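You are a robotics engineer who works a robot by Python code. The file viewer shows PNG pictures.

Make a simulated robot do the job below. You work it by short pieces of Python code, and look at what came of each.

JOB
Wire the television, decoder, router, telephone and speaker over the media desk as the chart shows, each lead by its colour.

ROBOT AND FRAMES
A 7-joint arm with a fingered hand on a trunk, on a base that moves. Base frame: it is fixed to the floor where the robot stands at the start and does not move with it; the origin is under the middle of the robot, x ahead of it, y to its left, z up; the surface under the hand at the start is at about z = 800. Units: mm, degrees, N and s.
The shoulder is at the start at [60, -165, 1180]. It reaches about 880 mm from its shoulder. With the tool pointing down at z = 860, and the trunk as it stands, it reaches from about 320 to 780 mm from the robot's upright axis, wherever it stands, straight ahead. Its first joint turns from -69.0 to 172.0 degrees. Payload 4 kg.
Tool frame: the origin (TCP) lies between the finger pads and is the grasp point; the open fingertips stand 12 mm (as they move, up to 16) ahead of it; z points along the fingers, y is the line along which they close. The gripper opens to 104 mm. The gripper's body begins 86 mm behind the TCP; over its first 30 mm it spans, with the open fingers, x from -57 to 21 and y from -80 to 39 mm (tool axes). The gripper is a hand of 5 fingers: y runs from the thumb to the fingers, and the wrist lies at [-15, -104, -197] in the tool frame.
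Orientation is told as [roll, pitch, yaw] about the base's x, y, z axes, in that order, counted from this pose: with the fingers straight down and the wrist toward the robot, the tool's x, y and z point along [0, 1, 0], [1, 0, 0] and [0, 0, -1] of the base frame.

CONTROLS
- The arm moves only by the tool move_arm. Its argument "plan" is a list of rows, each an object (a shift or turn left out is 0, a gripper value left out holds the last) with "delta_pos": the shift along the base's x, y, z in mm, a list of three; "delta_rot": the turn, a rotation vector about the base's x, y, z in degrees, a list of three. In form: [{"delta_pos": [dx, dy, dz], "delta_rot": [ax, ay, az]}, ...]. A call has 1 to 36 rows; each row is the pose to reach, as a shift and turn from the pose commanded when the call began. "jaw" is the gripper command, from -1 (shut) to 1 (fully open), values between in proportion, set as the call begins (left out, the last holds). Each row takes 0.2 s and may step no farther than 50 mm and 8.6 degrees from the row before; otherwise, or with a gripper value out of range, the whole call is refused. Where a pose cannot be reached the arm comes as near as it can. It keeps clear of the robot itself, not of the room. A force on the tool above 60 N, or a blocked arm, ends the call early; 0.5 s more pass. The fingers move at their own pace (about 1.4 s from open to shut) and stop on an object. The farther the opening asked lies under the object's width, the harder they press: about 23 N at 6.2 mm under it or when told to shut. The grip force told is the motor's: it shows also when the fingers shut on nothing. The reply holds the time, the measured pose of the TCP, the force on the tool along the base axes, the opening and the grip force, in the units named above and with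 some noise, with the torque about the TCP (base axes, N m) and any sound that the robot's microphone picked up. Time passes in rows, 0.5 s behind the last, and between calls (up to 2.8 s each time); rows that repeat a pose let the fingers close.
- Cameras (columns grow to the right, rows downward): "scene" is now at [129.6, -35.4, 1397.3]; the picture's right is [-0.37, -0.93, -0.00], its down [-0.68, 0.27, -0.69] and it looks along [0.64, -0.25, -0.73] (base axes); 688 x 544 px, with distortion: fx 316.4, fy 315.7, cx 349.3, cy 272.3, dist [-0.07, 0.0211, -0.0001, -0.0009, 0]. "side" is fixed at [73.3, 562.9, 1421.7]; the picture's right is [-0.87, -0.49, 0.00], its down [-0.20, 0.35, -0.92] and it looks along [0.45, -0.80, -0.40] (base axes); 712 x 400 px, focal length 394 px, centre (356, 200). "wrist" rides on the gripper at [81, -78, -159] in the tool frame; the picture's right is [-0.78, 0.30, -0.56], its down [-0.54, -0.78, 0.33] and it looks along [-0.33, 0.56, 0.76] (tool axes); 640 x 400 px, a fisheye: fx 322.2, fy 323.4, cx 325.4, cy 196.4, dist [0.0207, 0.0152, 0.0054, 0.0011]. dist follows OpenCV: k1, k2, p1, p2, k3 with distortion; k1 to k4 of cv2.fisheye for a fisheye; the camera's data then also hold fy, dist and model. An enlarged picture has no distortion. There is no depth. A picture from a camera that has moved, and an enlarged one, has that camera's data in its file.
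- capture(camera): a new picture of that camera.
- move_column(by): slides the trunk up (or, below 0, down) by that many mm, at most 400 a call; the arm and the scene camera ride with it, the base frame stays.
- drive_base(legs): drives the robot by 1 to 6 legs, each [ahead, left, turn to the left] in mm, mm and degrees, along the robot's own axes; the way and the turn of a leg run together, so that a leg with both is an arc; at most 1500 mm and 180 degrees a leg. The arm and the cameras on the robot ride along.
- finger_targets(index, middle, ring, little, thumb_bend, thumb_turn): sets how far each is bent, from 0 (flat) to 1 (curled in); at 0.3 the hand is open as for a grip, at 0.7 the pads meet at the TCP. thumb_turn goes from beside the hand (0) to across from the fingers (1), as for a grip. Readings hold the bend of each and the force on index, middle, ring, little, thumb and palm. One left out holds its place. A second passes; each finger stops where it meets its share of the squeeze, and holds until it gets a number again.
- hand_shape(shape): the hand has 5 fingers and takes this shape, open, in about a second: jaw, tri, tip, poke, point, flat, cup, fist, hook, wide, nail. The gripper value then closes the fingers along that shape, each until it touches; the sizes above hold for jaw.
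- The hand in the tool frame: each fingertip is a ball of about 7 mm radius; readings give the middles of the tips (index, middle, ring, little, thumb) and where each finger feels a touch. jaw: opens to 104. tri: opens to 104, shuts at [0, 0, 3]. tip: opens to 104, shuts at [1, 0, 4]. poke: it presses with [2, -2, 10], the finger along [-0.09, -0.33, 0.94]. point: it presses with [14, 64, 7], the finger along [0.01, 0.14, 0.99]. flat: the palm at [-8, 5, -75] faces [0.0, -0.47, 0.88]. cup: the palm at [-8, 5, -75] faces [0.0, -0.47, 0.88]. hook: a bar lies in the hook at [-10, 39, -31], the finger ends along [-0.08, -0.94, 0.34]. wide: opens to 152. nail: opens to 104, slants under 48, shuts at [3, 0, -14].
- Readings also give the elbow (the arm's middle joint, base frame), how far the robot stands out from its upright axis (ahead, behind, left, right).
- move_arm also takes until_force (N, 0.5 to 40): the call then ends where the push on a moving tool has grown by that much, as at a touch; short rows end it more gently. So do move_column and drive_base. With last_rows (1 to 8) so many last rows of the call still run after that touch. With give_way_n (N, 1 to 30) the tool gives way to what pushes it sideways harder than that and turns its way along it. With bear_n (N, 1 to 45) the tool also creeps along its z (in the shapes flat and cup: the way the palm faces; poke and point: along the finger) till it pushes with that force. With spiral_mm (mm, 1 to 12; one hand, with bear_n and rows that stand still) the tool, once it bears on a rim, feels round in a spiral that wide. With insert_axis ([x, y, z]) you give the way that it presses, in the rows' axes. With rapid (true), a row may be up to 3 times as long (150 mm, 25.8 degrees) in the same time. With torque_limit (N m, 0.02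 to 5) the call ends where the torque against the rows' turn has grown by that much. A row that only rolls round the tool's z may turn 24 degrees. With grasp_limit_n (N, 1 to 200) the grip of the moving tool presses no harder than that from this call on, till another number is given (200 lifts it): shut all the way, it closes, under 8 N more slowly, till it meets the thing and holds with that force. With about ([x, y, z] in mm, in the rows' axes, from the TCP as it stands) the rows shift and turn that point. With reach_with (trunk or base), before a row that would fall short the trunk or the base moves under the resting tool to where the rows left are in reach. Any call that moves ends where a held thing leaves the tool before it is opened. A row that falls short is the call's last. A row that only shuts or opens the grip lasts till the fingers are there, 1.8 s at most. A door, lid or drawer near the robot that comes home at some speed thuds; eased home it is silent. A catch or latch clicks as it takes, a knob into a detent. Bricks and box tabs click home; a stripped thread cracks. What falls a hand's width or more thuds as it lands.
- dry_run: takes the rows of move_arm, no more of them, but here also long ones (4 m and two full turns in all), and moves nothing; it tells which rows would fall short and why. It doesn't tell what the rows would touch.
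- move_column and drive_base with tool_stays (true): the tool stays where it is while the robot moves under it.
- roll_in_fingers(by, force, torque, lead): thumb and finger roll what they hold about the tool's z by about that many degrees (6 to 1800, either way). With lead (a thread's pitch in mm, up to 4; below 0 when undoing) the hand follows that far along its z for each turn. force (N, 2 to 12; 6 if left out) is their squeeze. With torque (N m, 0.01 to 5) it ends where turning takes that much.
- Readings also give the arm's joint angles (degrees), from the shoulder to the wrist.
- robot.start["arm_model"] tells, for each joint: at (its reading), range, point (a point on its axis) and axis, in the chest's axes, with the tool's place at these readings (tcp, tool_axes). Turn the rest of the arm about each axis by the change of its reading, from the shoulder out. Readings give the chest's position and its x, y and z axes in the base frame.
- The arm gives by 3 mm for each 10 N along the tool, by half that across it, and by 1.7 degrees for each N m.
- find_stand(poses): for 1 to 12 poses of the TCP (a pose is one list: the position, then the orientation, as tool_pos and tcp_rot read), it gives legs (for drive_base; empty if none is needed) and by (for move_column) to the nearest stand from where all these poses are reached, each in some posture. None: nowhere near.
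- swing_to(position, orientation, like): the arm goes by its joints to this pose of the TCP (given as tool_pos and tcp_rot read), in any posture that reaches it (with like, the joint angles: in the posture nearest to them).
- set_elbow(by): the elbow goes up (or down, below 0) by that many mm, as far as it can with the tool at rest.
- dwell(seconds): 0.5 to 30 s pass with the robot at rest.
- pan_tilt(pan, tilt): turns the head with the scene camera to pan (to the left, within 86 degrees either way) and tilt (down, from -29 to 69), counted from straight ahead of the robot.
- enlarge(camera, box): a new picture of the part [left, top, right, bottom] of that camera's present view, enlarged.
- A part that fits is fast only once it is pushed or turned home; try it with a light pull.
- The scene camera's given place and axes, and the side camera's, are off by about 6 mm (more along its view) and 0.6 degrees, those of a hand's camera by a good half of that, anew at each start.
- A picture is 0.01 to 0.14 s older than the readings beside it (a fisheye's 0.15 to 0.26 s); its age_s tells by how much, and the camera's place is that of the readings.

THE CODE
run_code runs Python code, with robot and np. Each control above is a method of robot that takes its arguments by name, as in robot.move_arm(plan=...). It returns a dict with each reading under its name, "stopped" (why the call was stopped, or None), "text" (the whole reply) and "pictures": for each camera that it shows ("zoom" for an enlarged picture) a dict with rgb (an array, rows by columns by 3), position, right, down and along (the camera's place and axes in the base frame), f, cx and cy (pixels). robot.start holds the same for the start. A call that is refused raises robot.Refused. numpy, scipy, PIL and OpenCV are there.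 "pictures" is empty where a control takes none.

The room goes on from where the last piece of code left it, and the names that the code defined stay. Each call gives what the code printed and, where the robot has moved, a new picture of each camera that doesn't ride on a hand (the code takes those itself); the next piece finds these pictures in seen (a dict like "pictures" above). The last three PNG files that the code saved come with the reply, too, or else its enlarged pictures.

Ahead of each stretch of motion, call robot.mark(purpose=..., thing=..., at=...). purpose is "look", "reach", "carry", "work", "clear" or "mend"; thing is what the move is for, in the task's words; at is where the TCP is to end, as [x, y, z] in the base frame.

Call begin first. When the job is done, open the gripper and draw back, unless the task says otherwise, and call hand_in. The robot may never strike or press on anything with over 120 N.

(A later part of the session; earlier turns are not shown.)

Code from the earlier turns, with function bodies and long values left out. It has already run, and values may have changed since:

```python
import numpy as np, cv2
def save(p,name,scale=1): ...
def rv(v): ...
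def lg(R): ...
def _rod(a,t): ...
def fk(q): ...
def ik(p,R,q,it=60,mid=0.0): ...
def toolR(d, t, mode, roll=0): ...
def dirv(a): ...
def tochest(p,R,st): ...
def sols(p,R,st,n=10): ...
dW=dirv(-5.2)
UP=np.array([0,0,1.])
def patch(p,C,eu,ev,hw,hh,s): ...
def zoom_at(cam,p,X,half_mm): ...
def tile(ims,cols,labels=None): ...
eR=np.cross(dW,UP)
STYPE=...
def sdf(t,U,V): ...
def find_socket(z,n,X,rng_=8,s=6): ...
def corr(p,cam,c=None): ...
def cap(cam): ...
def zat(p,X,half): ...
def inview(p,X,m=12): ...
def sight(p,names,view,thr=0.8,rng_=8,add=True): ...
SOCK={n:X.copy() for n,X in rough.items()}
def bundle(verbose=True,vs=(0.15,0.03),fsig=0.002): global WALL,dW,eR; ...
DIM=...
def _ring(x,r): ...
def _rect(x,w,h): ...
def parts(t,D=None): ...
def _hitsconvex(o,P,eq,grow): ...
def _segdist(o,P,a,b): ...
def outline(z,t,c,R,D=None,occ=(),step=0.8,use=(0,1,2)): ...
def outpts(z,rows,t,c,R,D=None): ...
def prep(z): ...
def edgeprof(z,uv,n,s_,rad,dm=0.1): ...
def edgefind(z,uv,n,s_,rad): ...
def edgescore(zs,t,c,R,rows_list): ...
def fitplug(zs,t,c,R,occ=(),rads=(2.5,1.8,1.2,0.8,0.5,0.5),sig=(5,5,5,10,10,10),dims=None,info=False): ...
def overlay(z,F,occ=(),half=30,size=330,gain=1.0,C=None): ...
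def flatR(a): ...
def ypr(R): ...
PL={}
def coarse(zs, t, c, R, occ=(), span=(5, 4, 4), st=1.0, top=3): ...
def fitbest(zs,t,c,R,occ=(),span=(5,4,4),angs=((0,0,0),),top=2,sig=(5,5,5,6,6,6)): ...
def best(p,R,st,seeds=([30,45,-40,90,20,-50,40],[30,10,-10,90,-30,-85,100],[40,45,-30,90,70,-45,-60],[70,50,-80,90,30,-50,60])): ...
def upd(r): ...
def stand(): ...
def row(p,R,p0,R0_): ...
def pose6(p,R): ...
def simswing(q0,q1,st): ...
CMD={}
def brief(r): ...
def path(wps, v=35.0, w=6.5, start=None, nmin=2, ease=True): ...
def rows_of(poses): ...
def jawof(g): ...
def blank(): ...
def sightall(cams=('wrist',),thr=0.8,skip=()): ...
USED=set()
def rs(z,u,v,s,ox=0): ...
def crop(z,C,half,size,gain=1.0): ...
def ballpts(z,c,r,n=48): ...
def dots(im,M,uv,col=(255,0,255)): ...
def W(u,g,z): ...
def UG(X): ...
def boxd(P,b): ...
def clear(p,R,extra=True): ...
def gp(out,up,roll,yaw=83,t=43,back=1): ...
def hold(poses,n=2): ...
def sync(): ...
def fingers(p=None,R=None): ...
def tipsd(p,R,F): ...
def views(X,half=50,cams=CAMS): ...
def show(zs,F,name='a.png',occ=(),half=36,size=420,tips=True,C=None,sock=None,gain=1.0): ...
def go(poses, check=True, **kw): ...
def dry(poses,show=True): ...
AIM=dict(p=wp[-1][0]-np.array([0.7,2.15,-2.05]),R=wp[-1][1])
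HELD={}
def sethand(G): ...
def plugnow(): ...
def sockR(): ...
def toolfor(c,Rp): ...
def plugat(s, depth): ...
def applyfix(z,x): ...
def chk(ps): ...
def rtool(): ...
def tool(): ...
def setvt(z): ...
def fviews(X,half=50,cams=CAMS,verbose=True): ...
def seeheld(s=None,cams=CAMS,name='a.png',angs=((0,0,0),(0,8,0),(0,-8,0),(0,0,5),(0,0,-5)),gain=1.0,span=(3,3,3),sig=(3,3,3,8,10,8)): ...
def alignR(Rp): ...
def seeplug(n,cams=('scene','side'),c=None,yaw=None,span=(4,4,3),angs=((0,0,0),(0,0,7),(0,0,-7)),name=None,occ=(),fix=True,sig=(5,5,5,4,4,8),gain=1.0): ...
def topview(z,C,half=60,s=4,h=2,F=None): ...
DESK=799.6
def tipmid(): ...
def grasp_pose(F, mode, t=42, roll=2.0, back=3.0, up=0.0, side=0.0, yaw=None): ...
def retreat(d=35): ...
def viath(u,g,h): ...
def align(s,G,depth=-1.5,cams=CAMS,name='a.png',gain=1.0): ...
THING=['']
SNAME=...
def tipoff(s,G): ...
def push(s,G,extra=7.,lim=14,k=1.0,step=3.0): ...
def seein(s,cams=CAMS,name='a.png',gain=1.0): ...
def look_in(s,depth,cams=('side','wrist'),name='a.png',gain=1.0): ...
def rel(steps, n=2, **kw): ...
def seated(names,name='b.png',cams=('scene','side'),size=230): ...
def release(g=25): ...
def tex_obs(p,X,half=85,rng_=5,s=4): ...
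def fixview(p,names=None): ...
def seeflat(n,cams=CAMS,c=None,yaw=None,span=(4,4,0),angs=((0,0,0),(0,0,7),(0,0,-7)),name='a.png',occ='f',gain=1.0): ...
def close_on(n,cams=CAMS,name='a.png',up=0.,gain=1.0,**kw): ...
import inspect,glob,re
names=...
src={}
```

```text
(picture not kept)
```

```python
r=rel([(-2.5,0,0),(-5,0,0)])
print(r['text'])
look_in('HUSB',9)
```

```text
t 132.9 pos [577.1, -654.3, 895.4] rot [-40.1, 1.4, 88.0] F [8.5, -0.7, -3.4] gap 7.2 grip 23.0 q [36, 63, -45, 53, -49, 59, 36]  
    err to target [ 4.4 -2.1 -0.4] [ 0.4 -0.4 -0.2] bias [ 4.4 -2.1 -0.4] [ 0.4 -0.4 -0.2]
F(in,right,up) [ 9.5  0.5 -3.2] [20.6, 0.0, 0.0, 0.1, 21.3, 0.0] [0.7, 12.1, 4.6] [-2.7, -13.4, 2.4]
time: 132.9
tool_pos: [577.1, -654.3, 895.4]
tcp_rot: [-40.1, 1.4, 88.0]
contact_force: [8.5, -0.7, -3.4]
mean force: [9.4, -1.25, -3.25]
ft_torque: [0.01, -0.01, -0.09]
finger_gap: 7.2
finger_force: 23.0
shape: tip
bend: [0.65, 1.0, 1.0, 1.0, 0.65, 1.0]
finger forces: [20.6, 0.0, 0.0, 0.1, 21.3, 0.0]
fingertips: [[0.7, 12.1, 4.6], [-8.0, -3.1, -58.7], [-24.5, -4.0, -66.3], [-36.5, -4.9, -70.0], [-2.7, -13.4, 2.4]]
touch: [[-0.6, 8.0, 4.5], -, -, -, [-2.2, -7.9, 2.3]]
joint angles: [36.1, 62.8, -45.4, 52.7, -49.4, 58.7, 35.9]
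elbow: [168.1, -635.0, 1161.4]
joints allow a turn about the tool's z of: [360.0, -180.0]
trunk travel left (down, up): [-788.0, 122.0]
robot x, y, heading: [-0.7, -173.1, -0.3]
stands out: [596.0, 240.0, 240.0, 637.0]
chest position: [5.6, -182.5, 1291.4]
chest axes: [[1.0, -0.0021, -0.0043], [0.0021, 1.0, 0.0049], [0.0043, -0.0049, 1.0]]
head pan, tilt: [-21.6, 46.6]
    side 5 [ 0.01 -0.01 -0.01  0.   -0.    0.01];    wrist 20 [ 0.   -1.12  0.14  0.1   0.17 -0.01]; seen-read [0.6 1.7 1.1] seen-aim [ 5.1 -0.4  0.7]
tip [-0.7 -8.6  0. ] ypr [ 4.  -1.8 -3.9] [0.89, 0.91] pinch [-4.5 -0.6  4.3]
at 133 s; pictures: scene, side, a.png
```

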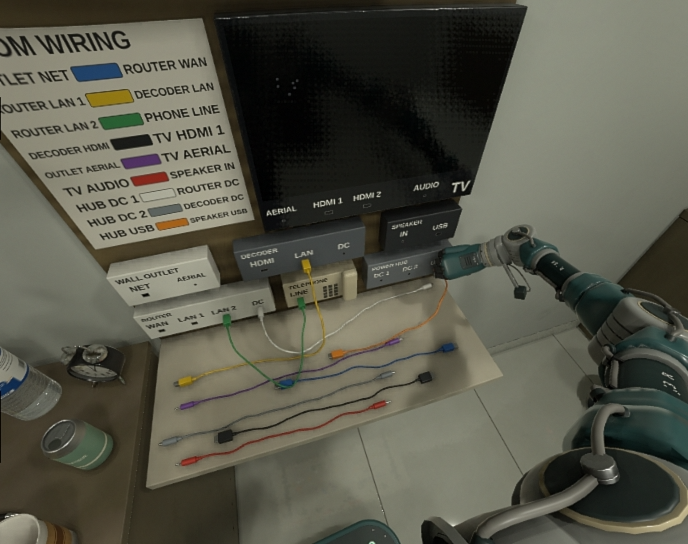

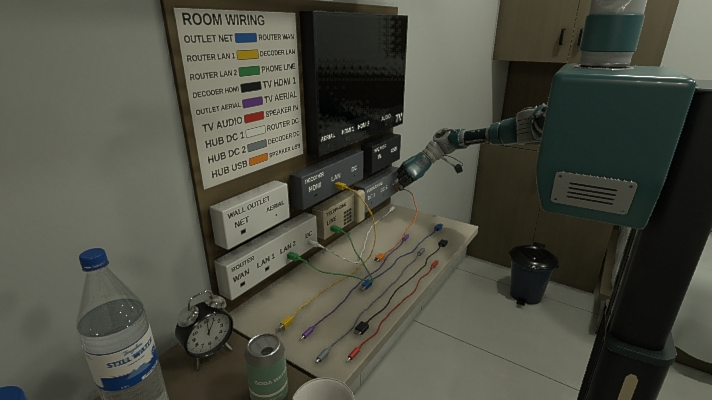

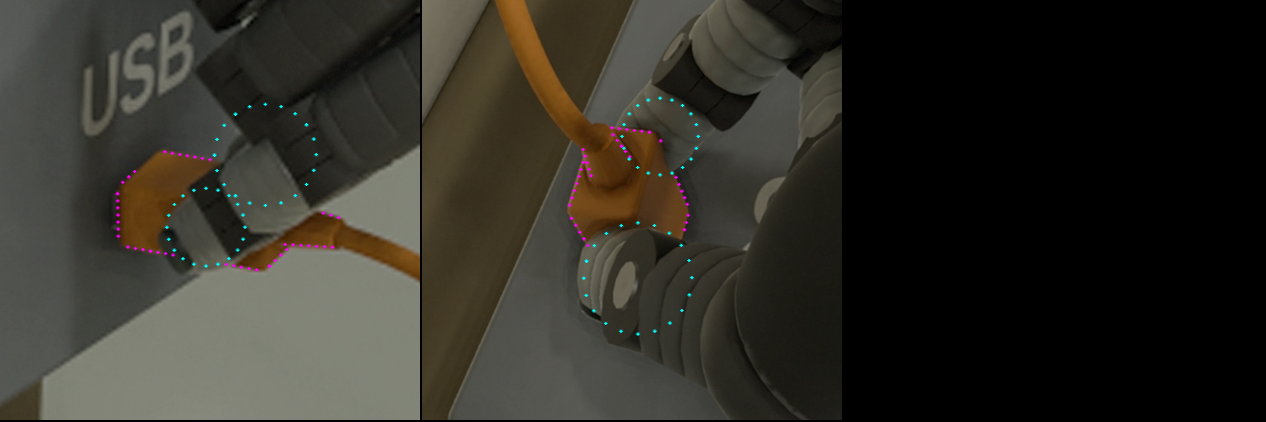

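```python
USED.add('HUSB')
p=cap('scene'); x,ns=fixview(p); print(x,len(ns))
ims=[]
for C in (W(330,130,DESK),W(530,110,DESK)):
    ims.append(topview(applyfix(zat(p,C,150),x),C,130,3))
save(np.hstack(ims),'b.png')
F=seeflat('orangeL',cams=('scene','side'),c=W(290,130,806),yaw=90,span=(10,10,0),angs=((0,0,0),(0,0,10),(0,0,-10),(0,0,20),(0,0,-20)),occ=())
```

```text
[-0.05949243  0.01287451  0.03775086 -0.01067333 -0.01400468 -0.00970677] 6
    scene 6 [-0.06  0.01  0.04 -0.01 -0.01 -0.01];    side 6 [-0.01 -0.   -0.02  0.   -0.    0.01]; seen-read [0.6 1.7 1.1] seen-aim [ 5.1 -0.4  0.7]
orangeL u,gap,z [284.2 129.1 805.4] ypr [83.8  0.3  0.2] desk 799.6 [0.98, 0.93] sd [0.06 0.06 0.08 0.73 0.31 0.26]
at 133 s; pictures: b.png, a.png
```

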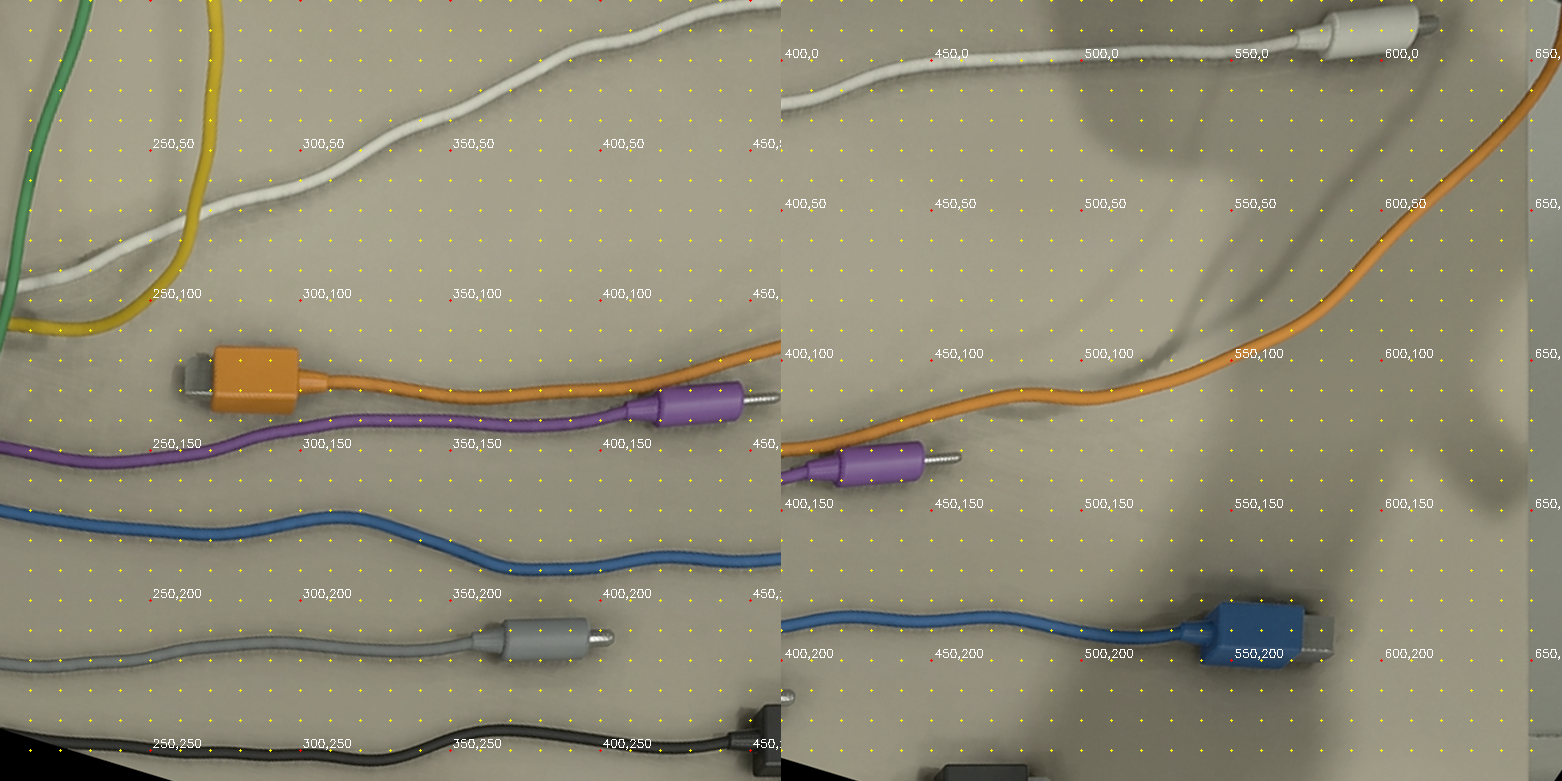

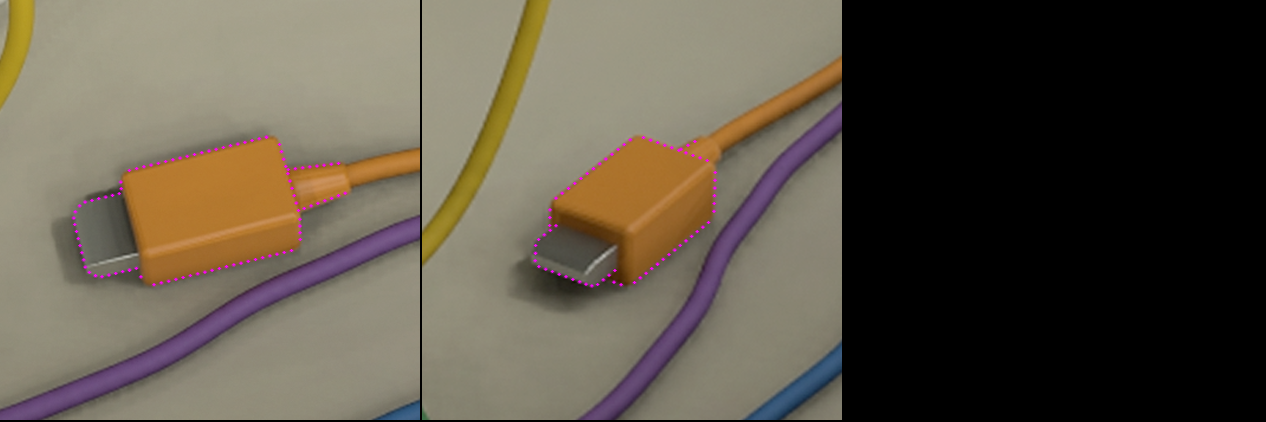

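```python
def cordpts(z,lo,hi,smin=90,vmin=50):
    hsv=cv2.cvtColor(z['rgb'],cv2.COLOR_RGB2HSV); m=(hsv[...,0]>=lo)&(hsv[...,0]<=hi)&(hsv[...,1]>smin)&(hsv[...,2]>vmin)
    return m.astype(np.uint8)
def cord3d(zs,lo,hi,box,step=2.,smin=90):
    # voxels that lie on the cord's colour in all views
    g=np.stack(np.meshgrid(*[np.arange(a,b,step) for a,b in box],indexing='ij'),-1).reshape(-1,3)
    X=W(0,0,0)[None]+g[:,:1]*eR-g[:,1:2]*dW+g[:,2:]*UP; ok=np.ones(len(X),bool)
    for z in zs:
        m=cordpts(z,lo,hi,smin); d=X-np.array(z['position']); a=d@np.array(z['along'])
        px=np.round(z['cx']+z['f']*(d@np.array(z['right']))/a).astype(int); py=np.round(z['cy']+z['f']*(d@np.array(z['down']))/a).astype(int)
        ins=(px>=0)&(py>=0)&(px<m.shape[1])&(py<m.shape[0]); v=np.zeros(len(X),bool); v[ins]=m[py[ins],px[ins]]>0; ok&=v
    return g[ok]
C=W(250,100,900); zs=fviews(C,150,('scene','side'))
g=cord3d(zs,22,32,((180,320),(20,180),(800,1030)),smin=130)
for z0 in range(800,1030,15):
    k=(g[:,2]>=z0)&(g[:,2]<z0+15)
    if k.any(): print(z0,g[k].mean(0).round(),g[k].min(0)[:2],g[k].max(0)[:2])
F=PL['orangeL']
hv=grasp_pose(F,'A',t=42,up=15,back=5,side=-1)
CMD.update(AIM)
HELD_=dict(HELD)
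gp=grasp_pose(F,'A',t=42,back=4)
Hc=gp[1].T@(F['c']-gp[0]); HR=gp[1].T@F['R']
def tf(c,Rp): R=Rp@HR.T; return c-R@Hc,R
wps=[retreat(45),(W(520,130,940),toolR(dirv(-35),25,'B')),(W(380,150,900),toolR(dirv(110),28,'A')),(hv[0]+UP*25,hv[1]),hv]
ps=path(wps); chk(ps); dry(ps)
far=[tf(W(330,150,900),flatR(70)),tf(W(450,130,980),flatR(35)),tf(SOCK['SUSB']-dW*40,sockR()),tf(SOCK['SUSB']-dW*14,sockR())]
print(robot.dry_run(plan=rows_of(ps[::2]+[hv]+far))['text'])
print([clear(*a) for a in far])
blank()
```

```text
scene 6 [-0.06  0.01  0.04 -0.01 -0.01 -0.01];    side 6 [-0.01  0.   -0.02  0.   -0.    0.01]; seen-read [0.6 1.7 1.1] seen-aim [ 5.1 -0.4  0.7]
800 [208. 110. 808.] [180. 100.] [250. 116.]
815 [215. 119. 822.] [180. 112.] [246. 126.]
830 [229. 128. 837.] [186. 120.] [248. 134.]
845 [232. 133. 852.] [210. 124.] [254. 142.]
860 [231. 138. 866.] [204. 126.] [256. 150.]
875 [229. 142. 882.] [198. 126.] [258. 156.]
890 [223. 147. 897.] [188. 126.] [258. 166.]
905 [219. 150. 912.] [180. 122.] [260. 172.]
920 [233. 140. 926.] [180. 118.] [260. 176.]
935 [257. 119. 942.] [256. 112.] [260. 124.]
950 [256. 110. 957.] [254.  22.] [258. 120.]
965 [253. 103. 972.] [252.  94.] [256. 110.]
980 [253.  89. 987.] [250.  78.] [254. 100.]
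995 [ 253.   48. 1005.] [244.  20.] [260.  84.]
1010 [ 251.   29. 1016.] [242.  20.] [260.  60.]
1025 [ 245.   28. 1027.] [242.  20.] [250.  40.]
rows 25 min clearance (17.9, 'plugHUSB') desk 27.0
dry: 25 every row is in reach
every row is in reach
fingertips at the last pose, as now bent (base frame): [[584.0, -646.0, 1018.0], [536.0, -627.0, 1060.0], [519.0, -625.0, 1054.0], [508.0, -623.0, 1049.0], [583.0, -621.0, 1018.0]]
[(87.4, 'handset', 106.7), (112.9, 'spk', 186.7), (43.8, 'spk', 221.0), (17.8, 'spk', 221.0)]
at 133 s; pictures: scene, side, z.png
```

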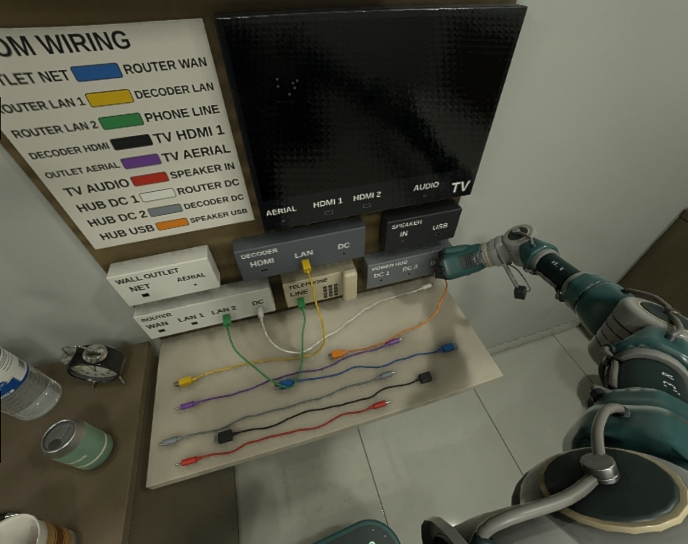

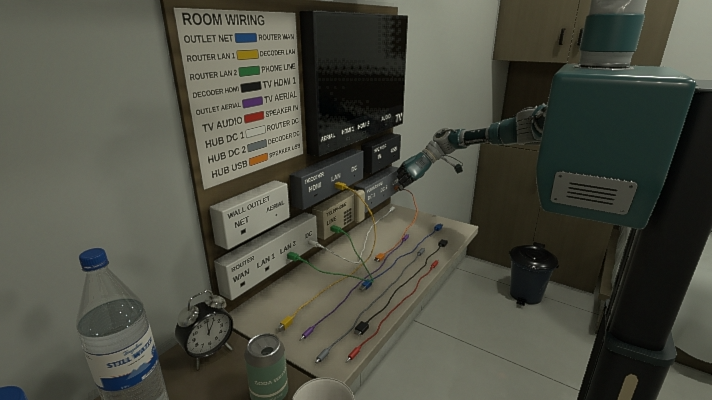

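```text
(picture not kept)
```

```python
THING[0]='orange lead, plug'
robot.mark(purpose='clear',thing='orange lead, plug in hub USB',at=retreat(45)[0].round().tolist())
release(25)
F=PL['orangeL']; hv=grasp_pose(F,'A',t=42,up=13,back=5,side=0)
robot.mark(purpose='reach',thing='orange lead, free plug',at=grasp_pose(F,'A',t=42,back=4)[0].round().tolist())
wps=[retreat(45),(W(520,130,940),toolR(dirv(-35),25,'B')),(W(380,150,900),toolR(dirv(110),28,'A')),(hv[0]+UP*25,hv[1]),hv]
ps=path(wps); chk(ps); go(hold(ps,2))
F=seeflat('orangeL')
```

```text
t 135.8 pos [578.8, -652.8, 896.7] rot [-40.1, 1.1, 88.0] F [0.2, -1.1, -0.3] gap 23.8 grip 0.0 q [37, 62, -46, 51, -50, 59, 36]  
    err to target [ 6.1 -0.6  0.9] [ 0.7 -0.4 -0.2] bias [ 6.1 -0.6  0.9] [ 0.7 -0.4 -0.2]
rows 25 min clearance (17.9, 'plugHUSB') desk 25.0
t 142.5 pos [496.0, -334.0, 826.4] rot [41.7, 0.6, -6.4] F [0.3, -0.8, 0.6] gap 23.4 grip 0.1 q [54, 60, -103, 96, -41, -11, 167]  
    err to target [-1.2 -0.   2.2] [-0.3  0.  -0.2] bias [-1.2 -0.   2.2] [-0.3  0.  -0.2]
    scene 6 [ 0.06  0.05  0.05 -0.01 -0.    0.01];    side 6 [-0.01  0.05 -0.01  0.   -0.    0.01];    wrist 31 [-1.45  2.07 -2.    0.06  0.15  0.03]; seen-read [-0.8 -0.6 -1.7] seen-aim [-2.  -0.6  0.4]
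orangeL u,gap,z [285.1 129.  805.5] ypr [84.3  0.3  0. ] desk 799.6 [0.92, 0.96, 0.92] sd [0.05 0.06 0.07 0.73 0.29 0.26]
   tips in plug frame [array([ -4. , -19.2,  16.7]), array([-4.7, 20.3, 16.9])] clear (64.1, 'handset', 25.5)
at 143 s; pictures: scene, side, a.png
```

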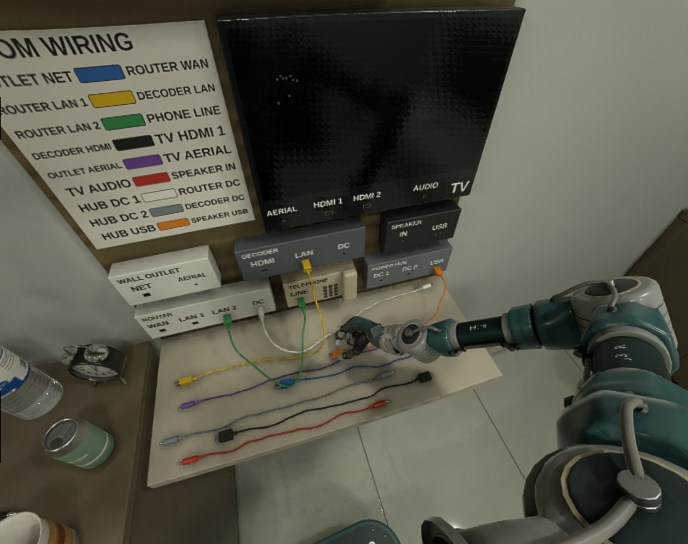

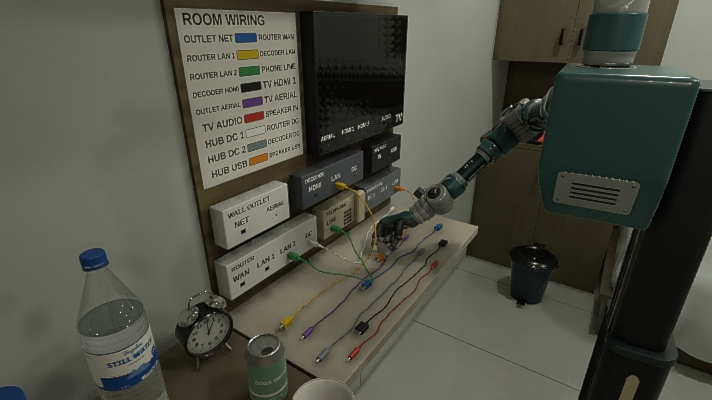

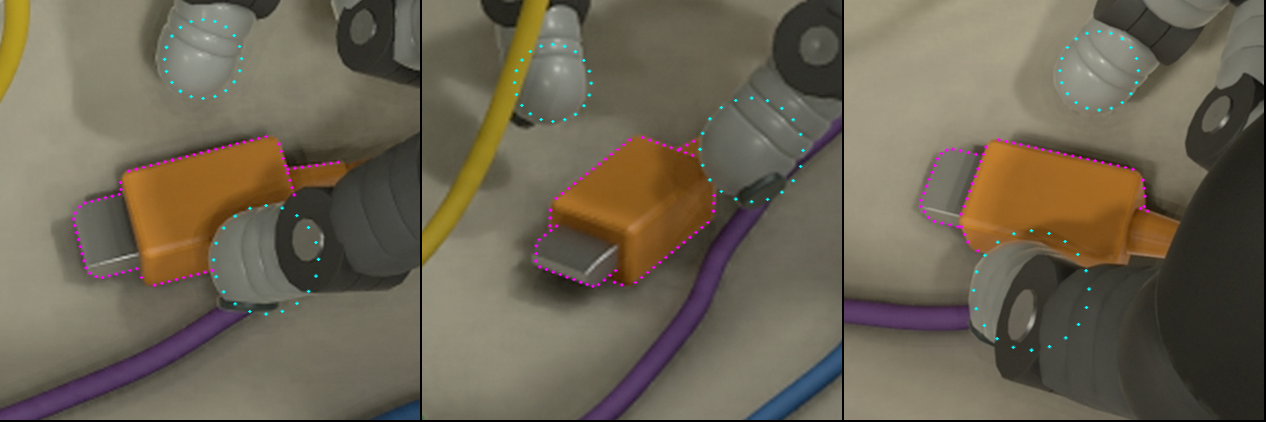

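```python
sync()
a=grasp_pose(F,'A',t=42,up=4.4,back=3.5,side=0); b=grasp_pose(F,'A',t=42,up=4.2,back=3.5,side=18.5); c=grasp_pose(F,'A',t=42,up=3.8,back=3.5,side=17.0)
ps=path([a],v=5,w=2)+path([b,c],v=5,w=2,start=a)
go(hold(ps,1),until_force=4)
F=seeflat('orangeL',c=F['c']+dW*12,span=(6,6,0),angs=((0,0,0),(0,0,10),(0,0,-10),(0,0,20),(0,0,-20)))
```

```text
t 145.6 pos [516.4, -336.0, 815.0] rot [42.3, 0.8, -5.8] F [0.6, 0.3, -0.2] gap 23.4 grip 0.1 q [46, 58, -92, 90, -31, -5, 154]  
    err to target [ 2.1 -0.8 -0. ] [ 0.3  0.2 -0.1] bias [ 0.1 -1.4  0.4] [-0.1 -0.  -0.3]
    scene 6 [-0.06  0.04  0.09 -0.   -0.02 -0.01];    side 6 [-0.01  0.05 -0.02  0.   -0.    0.01];    wrist 28 [-0.82 -1.79 -1.15  0.14  0.06  0.09]; seen-read [0.6 0.9 0.1] seen-aim [ 0.7 -0.5  0.5]
orangeL u,gap,z [288.6 112.1 805.5] ypr [76.   0.1  0.3] desk 799.6 [0.9, 0.82, 0.92] sd [0.05 0.06 0.08 0.75 0.32 0.29]
   tips in plug frame [array([  4.4, -23.5,   7.2]), array([-2.3, 15.5,  7.2])] clear (42.8, 'handset', 15.8)
at 146 s; pictures: scene, side, a.png
```

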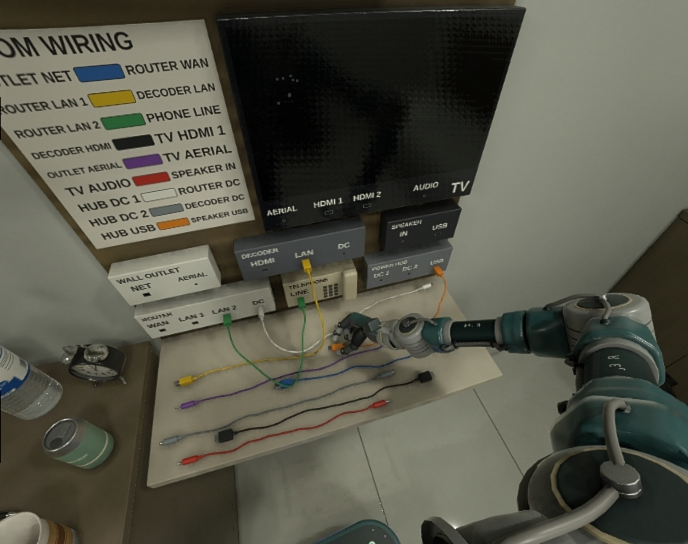

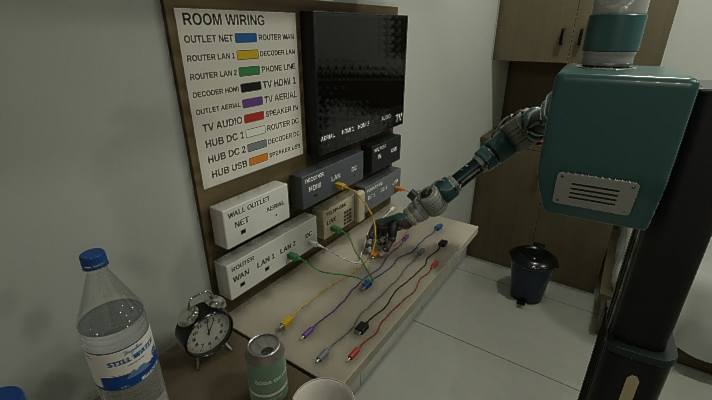

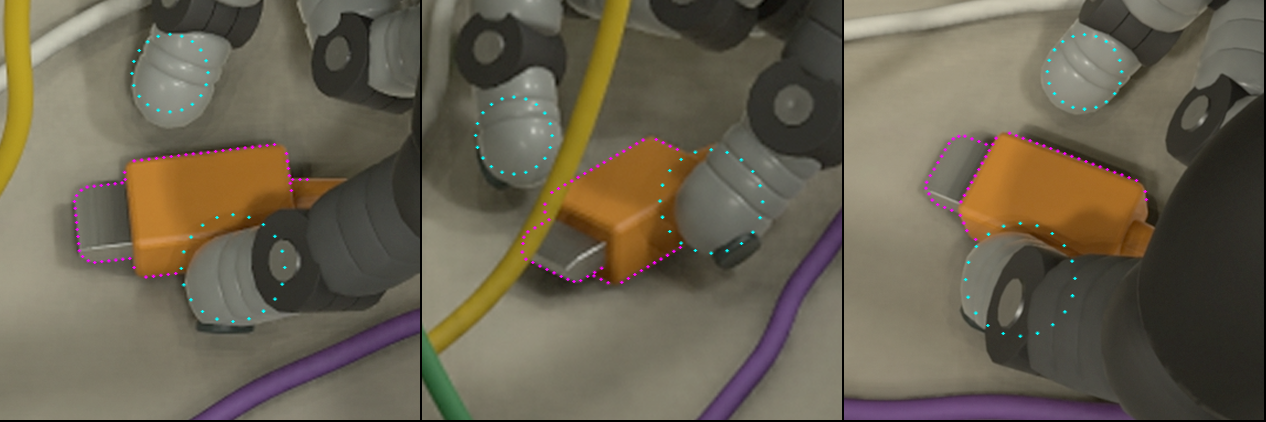

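```python
sync(); gp=grasp_pose(F,'A',t=42,back=4,up=0.1,side=0.8)
p0,R0=tool(); mid=(gp[0]+UP*3,gp[1])
go(hold(path([mid,gp],v=5,w=2.5),1),until_force=4)
robot.mark(purpose='carry',thing='orange lead, plug to speaker USB',at=(SOCK['SUSB']-dW*38).round().tolist())
G=close_on('orangeL',up=0.3)
```

```text
t 147.1 pos [514.5, -340.4, 812.5] rot [42.1, 1.1, -13.6] F [-0.9, -0.3, -0.1] gap 23.4 grip 0.0 q [42, 58, -89, 94, -22, -14, 147]  
    err to target [ 0.8 -1.4  1.2] [41.8 -7.1 -5.7] bias [ 1.4 -2.   1.7] [41.6 -7.2 -6.2]
t 148.8 pos [514.1, -340.9, 812.6] rot [42.1, 1.1, -13.6] F [0.3, -0.5, 0.0] gap 13.5 grip 10.7 q [42, 58, -89, 94, -22, -14, 147]  
    err to target [ 1.  -2.5  1.5] [41.6 -7.2 -6.2] bias [ 1.  -2.5  1.5] [41.6 -7.2 -6.2]
[10.0, 0.0, 0.1, 0.1, 10.1, 0.1] [ 0.7 13.2  4.1] [  0.4 -12.7   2.4]
    scene 6 [-0.04  0.05  0.09 -0.   -0.01 -0.  ];    side 6 [-0.01  0.05 -0.01  0.   -0.    0.01];    wrist 23 [-0.51  0.89 -1.5   0.02  0.09 -0.01]; seen-read [-1.2  2.  -1.1] seen-aim [-0.2 -0.4  0.4]
held [290.  111.  806.4] [78.5 -0.4  0.2] [0.72, 0.76, 0.84] pinch in plug frame [-2.8 -0.   3.1]
at 149 s; pictures: scene, side, a.png
```

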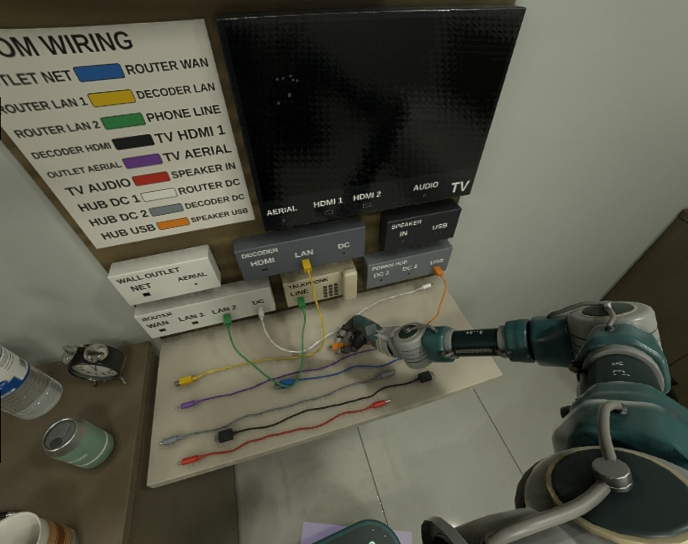

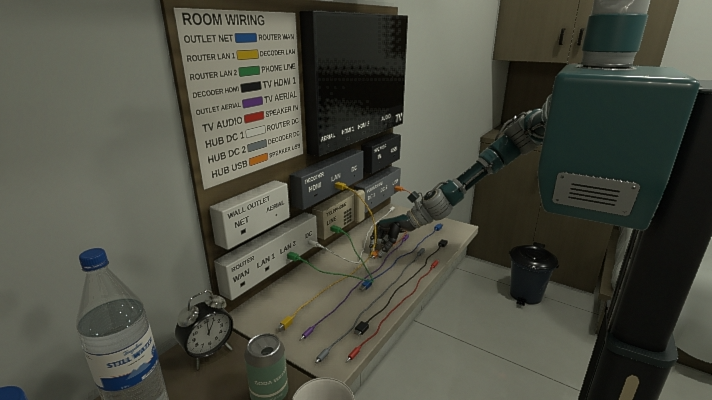

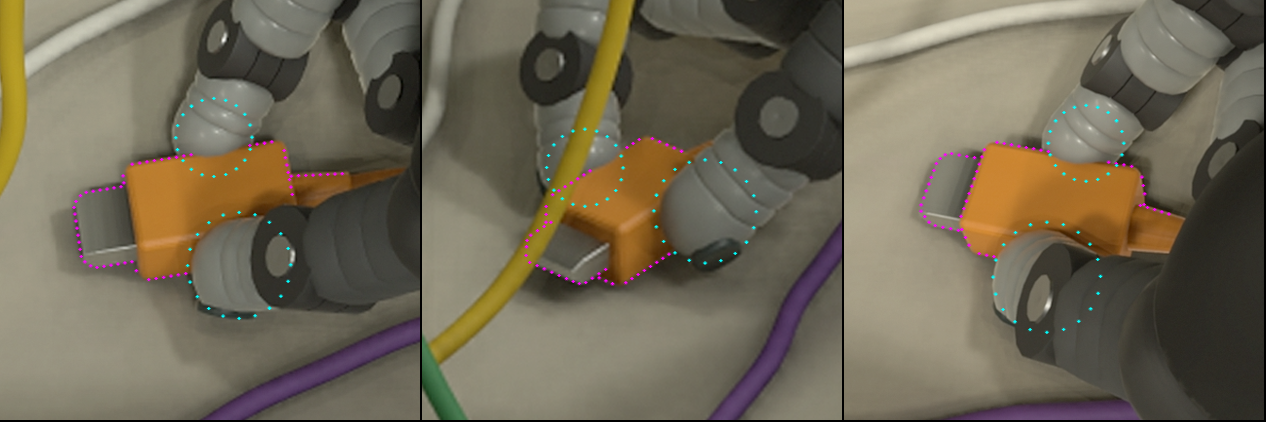

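```python
print(src['rpy2R'][1]); 
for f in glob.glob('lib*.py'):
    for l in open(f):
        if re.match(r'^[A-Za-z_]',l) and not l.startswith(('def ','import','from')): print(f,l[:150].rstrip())
import types,builtins,dis
gl=set()
def walk(co):
    for i in dis.get_instructions(co):
        if i.opname=='LOAD_GLOBAL': gl.add(i.argval)
    for k in co.co_consts:
        if isinstance(k,types.CodeType): walk(k)
for k,v in list(globals().items()):
    if isinstance(v,types.FunctionType) and v.__globals__ is globals(): walk(v.__code__)
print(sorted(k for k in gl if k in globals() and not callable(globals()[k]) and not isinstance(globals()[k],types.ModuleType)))
z=robot.enlarge(camera='scene',box=[270,444,470,544])['pictures']['zoom']; save(z['rgb'],'b.png')
```

```text
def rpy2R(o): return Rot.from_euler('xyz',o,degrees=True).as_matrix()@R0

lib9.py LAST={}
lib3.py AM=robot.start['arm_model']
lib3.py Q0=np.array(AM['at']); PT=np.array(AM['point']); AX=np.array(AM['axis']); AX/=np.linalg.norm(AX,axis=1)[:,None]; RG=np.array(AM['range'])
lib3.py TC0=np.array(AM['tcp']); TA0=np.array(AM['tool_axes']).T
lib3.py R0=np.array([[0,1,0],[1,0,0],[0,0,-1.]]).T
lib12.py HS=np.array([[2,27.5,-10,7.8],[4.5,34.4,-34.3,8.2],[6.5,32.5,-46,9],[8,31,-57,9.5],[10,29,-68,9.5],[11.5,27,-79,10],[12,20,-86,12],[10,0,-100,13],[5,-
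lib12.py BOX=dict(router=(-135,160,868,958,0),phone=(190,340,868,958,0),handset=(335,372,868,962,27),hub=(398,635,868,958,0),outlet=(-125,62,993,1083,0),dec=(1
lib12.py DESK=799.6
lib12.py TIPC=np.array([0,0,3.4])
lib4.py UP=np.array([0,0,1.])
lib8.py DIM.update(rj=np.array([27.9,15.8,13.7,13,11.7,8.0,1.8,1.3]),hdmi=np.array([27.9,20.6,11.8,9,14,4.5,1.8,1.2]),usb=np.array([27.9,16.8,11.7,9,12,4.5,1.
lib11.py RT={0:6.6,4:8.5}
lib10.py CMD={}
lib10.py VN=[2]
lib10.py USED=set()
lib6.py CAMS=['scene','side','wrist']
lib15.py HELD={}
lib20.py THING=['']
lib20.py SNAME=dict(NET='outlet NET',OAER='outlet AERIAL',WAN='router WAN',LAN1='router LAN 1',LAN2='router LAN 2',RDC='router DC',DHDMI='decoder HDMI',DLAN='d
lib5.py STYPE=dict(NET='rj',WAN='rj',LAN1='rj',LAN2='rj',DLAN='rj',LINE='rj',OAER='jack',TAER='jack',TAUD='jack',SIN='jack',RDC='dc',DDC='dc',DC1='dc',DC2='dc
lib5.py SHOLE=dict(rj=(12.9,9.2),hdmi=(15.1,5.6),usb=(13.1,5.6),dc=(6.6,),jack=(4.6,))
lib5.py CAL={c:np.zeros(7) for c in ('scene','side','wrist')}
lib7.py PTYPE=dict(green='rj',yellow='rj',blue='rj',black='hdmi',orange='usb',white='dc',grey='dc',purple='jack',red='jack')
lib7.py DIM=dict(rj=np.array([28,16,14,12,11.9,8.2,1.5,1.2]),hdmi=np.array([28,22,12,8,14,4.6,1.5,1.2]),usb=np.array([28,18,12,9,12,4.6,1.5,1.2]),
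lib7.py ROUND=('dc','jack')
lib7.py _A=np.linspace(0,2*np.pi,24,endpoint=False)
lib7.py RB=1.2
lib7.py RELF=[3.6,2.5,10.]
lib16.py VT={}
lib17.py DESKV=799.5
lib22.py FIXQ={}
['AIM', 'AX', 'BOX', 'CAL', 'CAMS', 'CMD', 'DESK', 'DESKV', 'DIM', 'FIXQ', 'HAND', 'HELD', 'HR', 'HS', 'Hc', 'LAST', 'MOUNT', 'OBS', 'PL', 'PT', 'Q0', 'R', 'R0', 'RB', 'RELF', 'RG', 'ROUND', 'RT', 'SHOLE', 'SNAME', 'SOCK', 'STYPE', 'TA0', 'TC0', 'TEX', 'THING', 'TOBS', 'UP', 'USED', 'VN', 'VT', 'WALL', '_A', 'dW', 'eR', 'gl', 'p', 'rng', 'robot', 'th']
at 149 s; pictures: b.png
```

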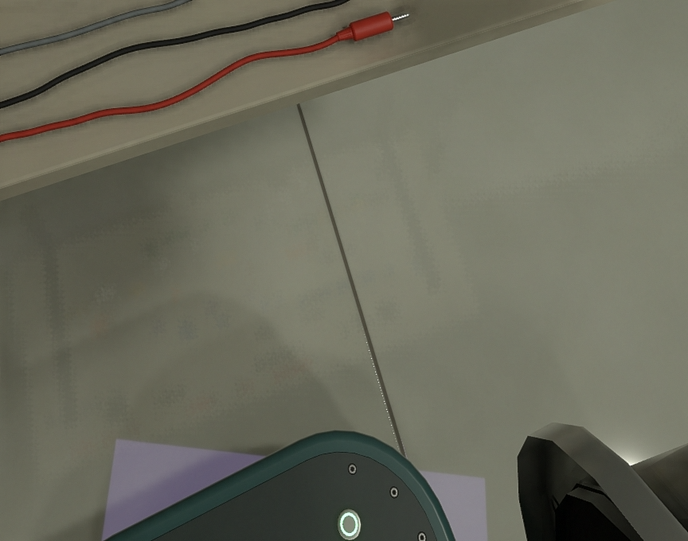

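```python
R0=np.array([[0,1,0],[1,0,0],[0,0,-1.]]).T
print(lg(rtool()[1]@AIM['R'].T).round(1),lg(tool()[1]@AIM['R'].T).round(1),HELD['c'].round(1),lg(HELD['R']).round(1))
zs=fviews(G['c'],50); sethand(G); print(lg(tool()[1]@AIM['R'].T).round(1),HELD['c'].round(1),lg(HELD['R']).round(1))
c,Rp=plugnow(); CMD.update(AIM); s='SUSB'
wp=[toolfor(c+UP*18+eR*4,Rp),toolfor(W(345,135,890),flatR(65)),toolfor(W(460,130,975),flatR(30)),toolfor(SOCK[s]-dW*65-eR*8,flatR(0)),toolfor(plugat(s,-9),sockR())]
ps=path(wp); chk(ps); print(dry(ps))
blank()
```

```text
[ 0.   0.2 -0. ] [-0.1  0.  -0.1] [0.6 0.6 7.4] [-167.7    3.6  -65.1]
    scene 6 [-0.04  0.05  0.09 -0.   -0.01 -0.  ];    side 6 [-0.01  0.05 -0.01  0.   -0.    0.01];    wrist 23 [-0.51  0.89 -1.5   0.02  0.09 -0.01]; seen-read [-1.2  2.  -1.1] seen-aim [-0.2 -0.4  0.4]
[-0.1  0.  -0.1] [0.6 0.6 7.4] [-167.7    3.6  -65.1]
rows 16 min clearance (35.4, 'spk') desk 28.3
dry: 16 every row is in reach
True
at 149 s; pictures: scene, side, z.png
```

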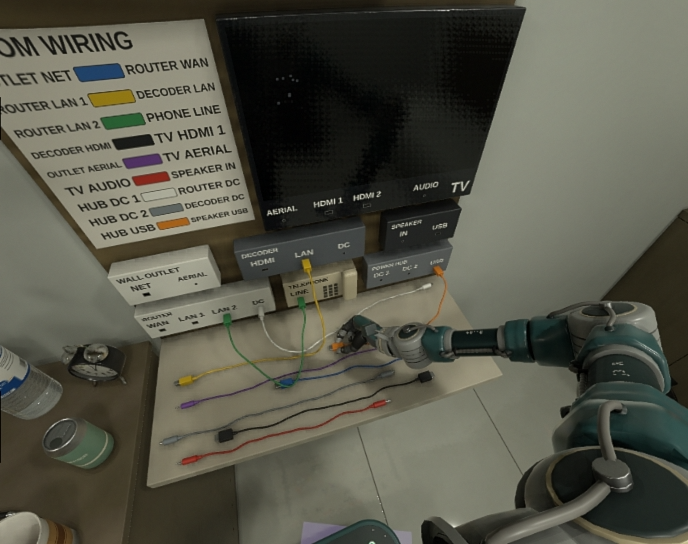

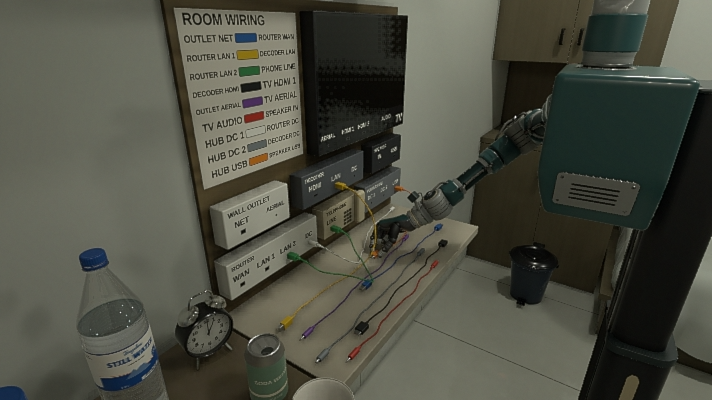

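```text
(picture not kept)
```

```python
go(hold(ps,2)); G=seeheld(s)
```

```text
t 152.6 pos [564.3, -632.8, 1020.8] rot [42.2, 1.0, -97.0] F [0.4, -0.2, 0.9] gap 12.5 grip 10.6 q [57, 73, -75, 106, 22, -80, 156]  
    err to target [ 0.3 -3.   1.4] [ 0.3  0.2 -0.1] bias [ 0.3 -3.   1.4] [ 0.3  0.2 -0.1]
    scene 5 [-0.09  0.03  0.06 -0.   -0.02 -0.02];    side 6 [ 0.   -0.   -0.01  0.   -0.    0.01];    wrist 22 [-0.6   1.61 -2.04  0.05  0.12 -0.1 ]; seen-read [-0.9  3.4 -1.4] seen-aim [-0.6  0.4  0. ]
plug [ 580.5   32.2 1015.1] moved in hand [0.4 0.9 0.8] [ 0.1 -1.  -2.3] q [0.73, 0.79] sd [0.11 0.1  0.12 1.08 0.35 0.44]
tip to socket (right, gap, up) [-0.19  9.3   1.11] yaw,pitch,roll [-2.4  0.7  0.2]
at 153 s; pictures: scene, side, a.png
```

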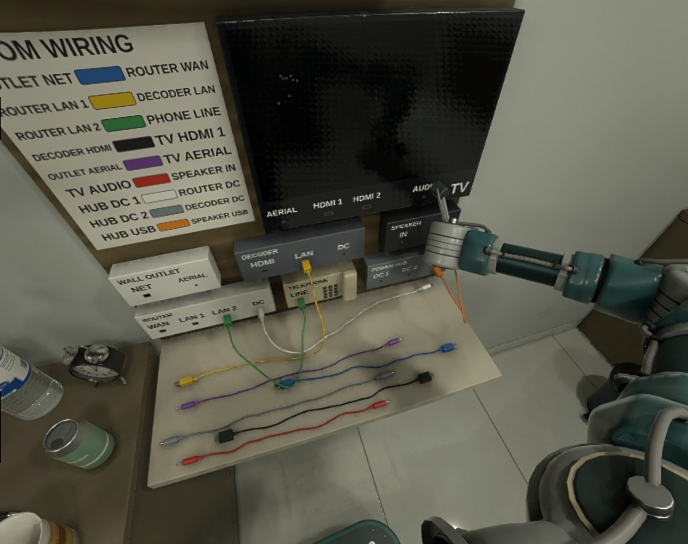

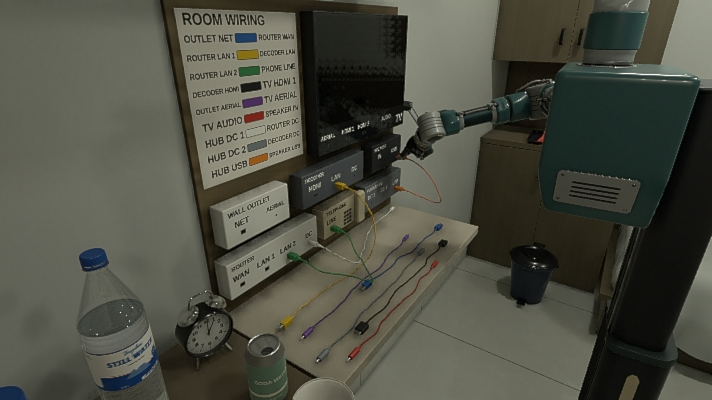

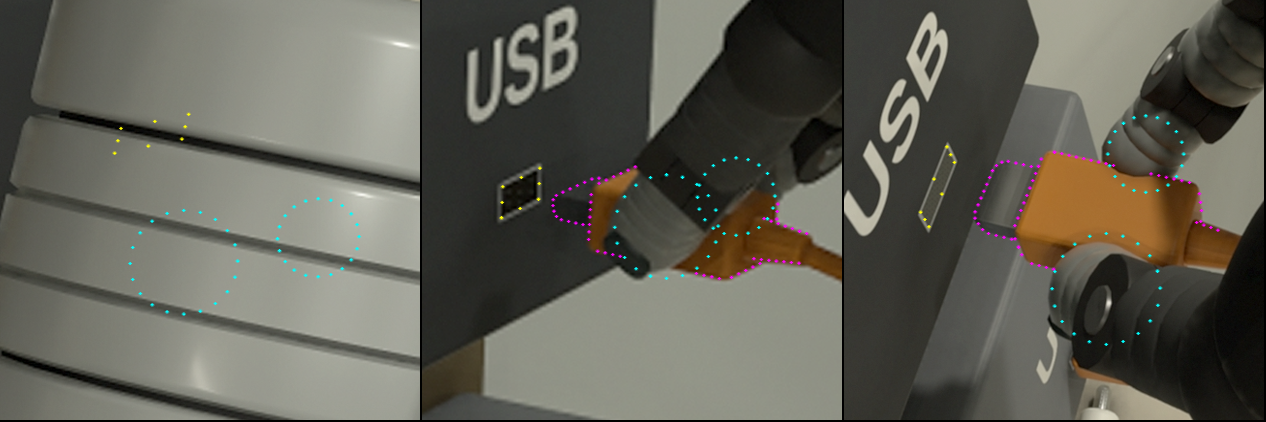

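```python
G=align(s,G,cams=('side','wrist'))
```

```text
t 153.7 pos [572.2, -634.0, 1019.6] rot [41.6, 0.9, -94.9] F [-1.2, -0.1, -0.4] gap 12.5 grip 10.2 q [58, 73, -74, 104, 23, -78, 154]  
    err to target [ 1.1 -2.6  0.9] [ 0.2 -0.2 -0.3] bias [ 0.5 -2.2  1. ] [ 0.3  0.1 -0.3]
    side 5 [-0.01  0.   -0.02  0.   -0.    0.01];    wrist 12 [ 1.12  1.08 -1.08  0.01  0.11  0.08]; seen-read [-1.6  3.2 -1. ] seen-aim [-1.1  1.   0. ]
plug [ 581.2   25.1 1014. ] moved in hand [-0.1 -0.1 -0.3] [-0.2 -0.8  0.1] q [0.42, 0.88] sd [0.09 0.11 0.13 1.05 0.41 0.39]
tip to socket (right, gap, up) [-0.22  2.13  0.17] yaw,pitch,roll [-0.4  1.1 -0.3]
at 154 s; pictures: scene, side, a.png
```

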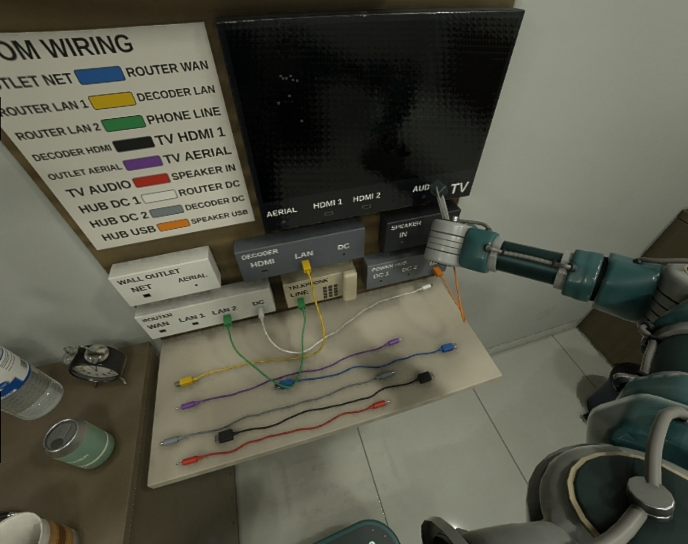

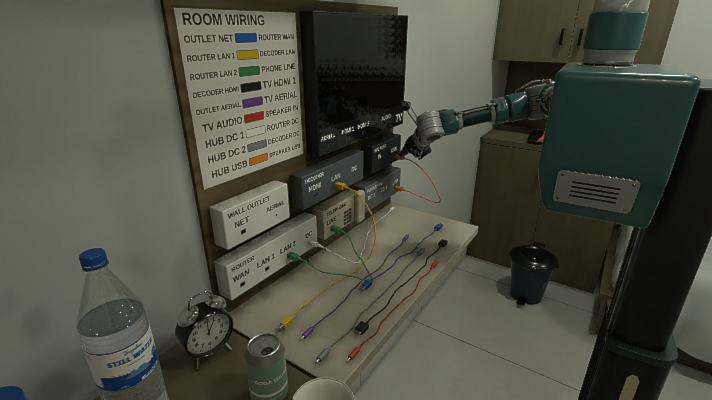

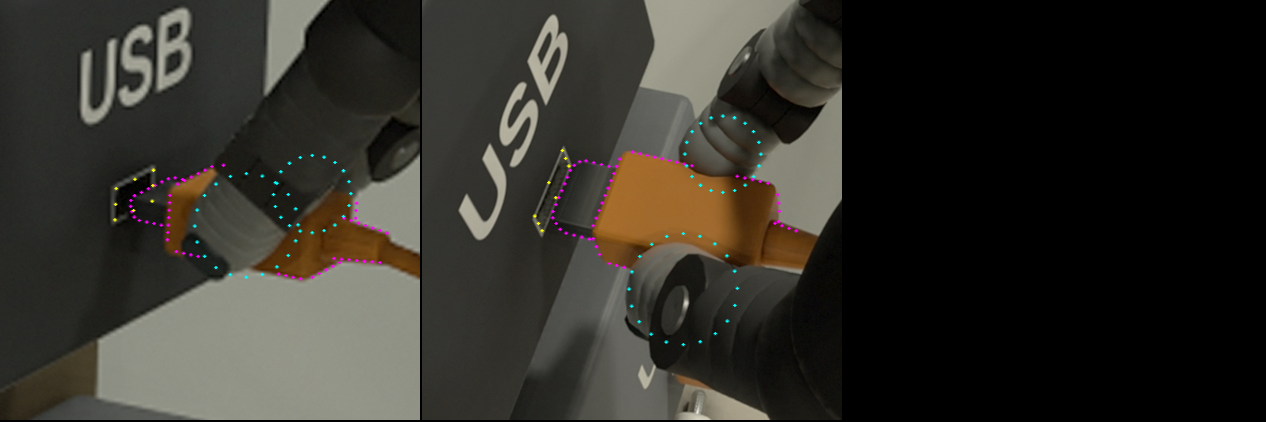

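```python
r=rel([(2.5,0.2,-0.1),(5,0.2,-0.1),(7.5,0.2,-0.1)],until_force=5)
look_in(s,5)
```

```text
t 155.2 pos [578.1, -633.5, 1019.6] rot [41.7, 0.8, -95.0] F [-2.6, 0.8, 0.2] gap 11.4 grip 21.3 q [58, 72, -74, 103, 23, -78, 153] STOP stopped in row 5: the force on the tool changed by as much as was asked; the commanded pose now lies on the row's line, as far along as the tool got
    err to target [-1.1 -0.9  1.1] [ 0.2 -0.  -0.4] bias [0. 0. 0.] [0. 0. 0.]
F(in,right,up) [-2.7 -0.6  0.2] [20.0, 0.0, 0.0, 0.1, 20.8, 0.1] [0.7, 13.2, 4.1] [-1.2, -13.4, 2.2]
    side 5 [-0.01  0.   -0.02  0.   -0.    0.01];    wrist 14 [-0.19  1.27 -1.28  0.07  0.06 -0.  ]; seen-read [-1.7  1.5 -0.1] seen-aim [-1.7  1.5 -0.1]
tip [-0.5 -3.2  0.4] ypr [3.3 0.8 0.2] [0.72, 0.86] pinch [-3.1  0.7  2.6]
at 156 s; pictures: scene, side, a.png
```

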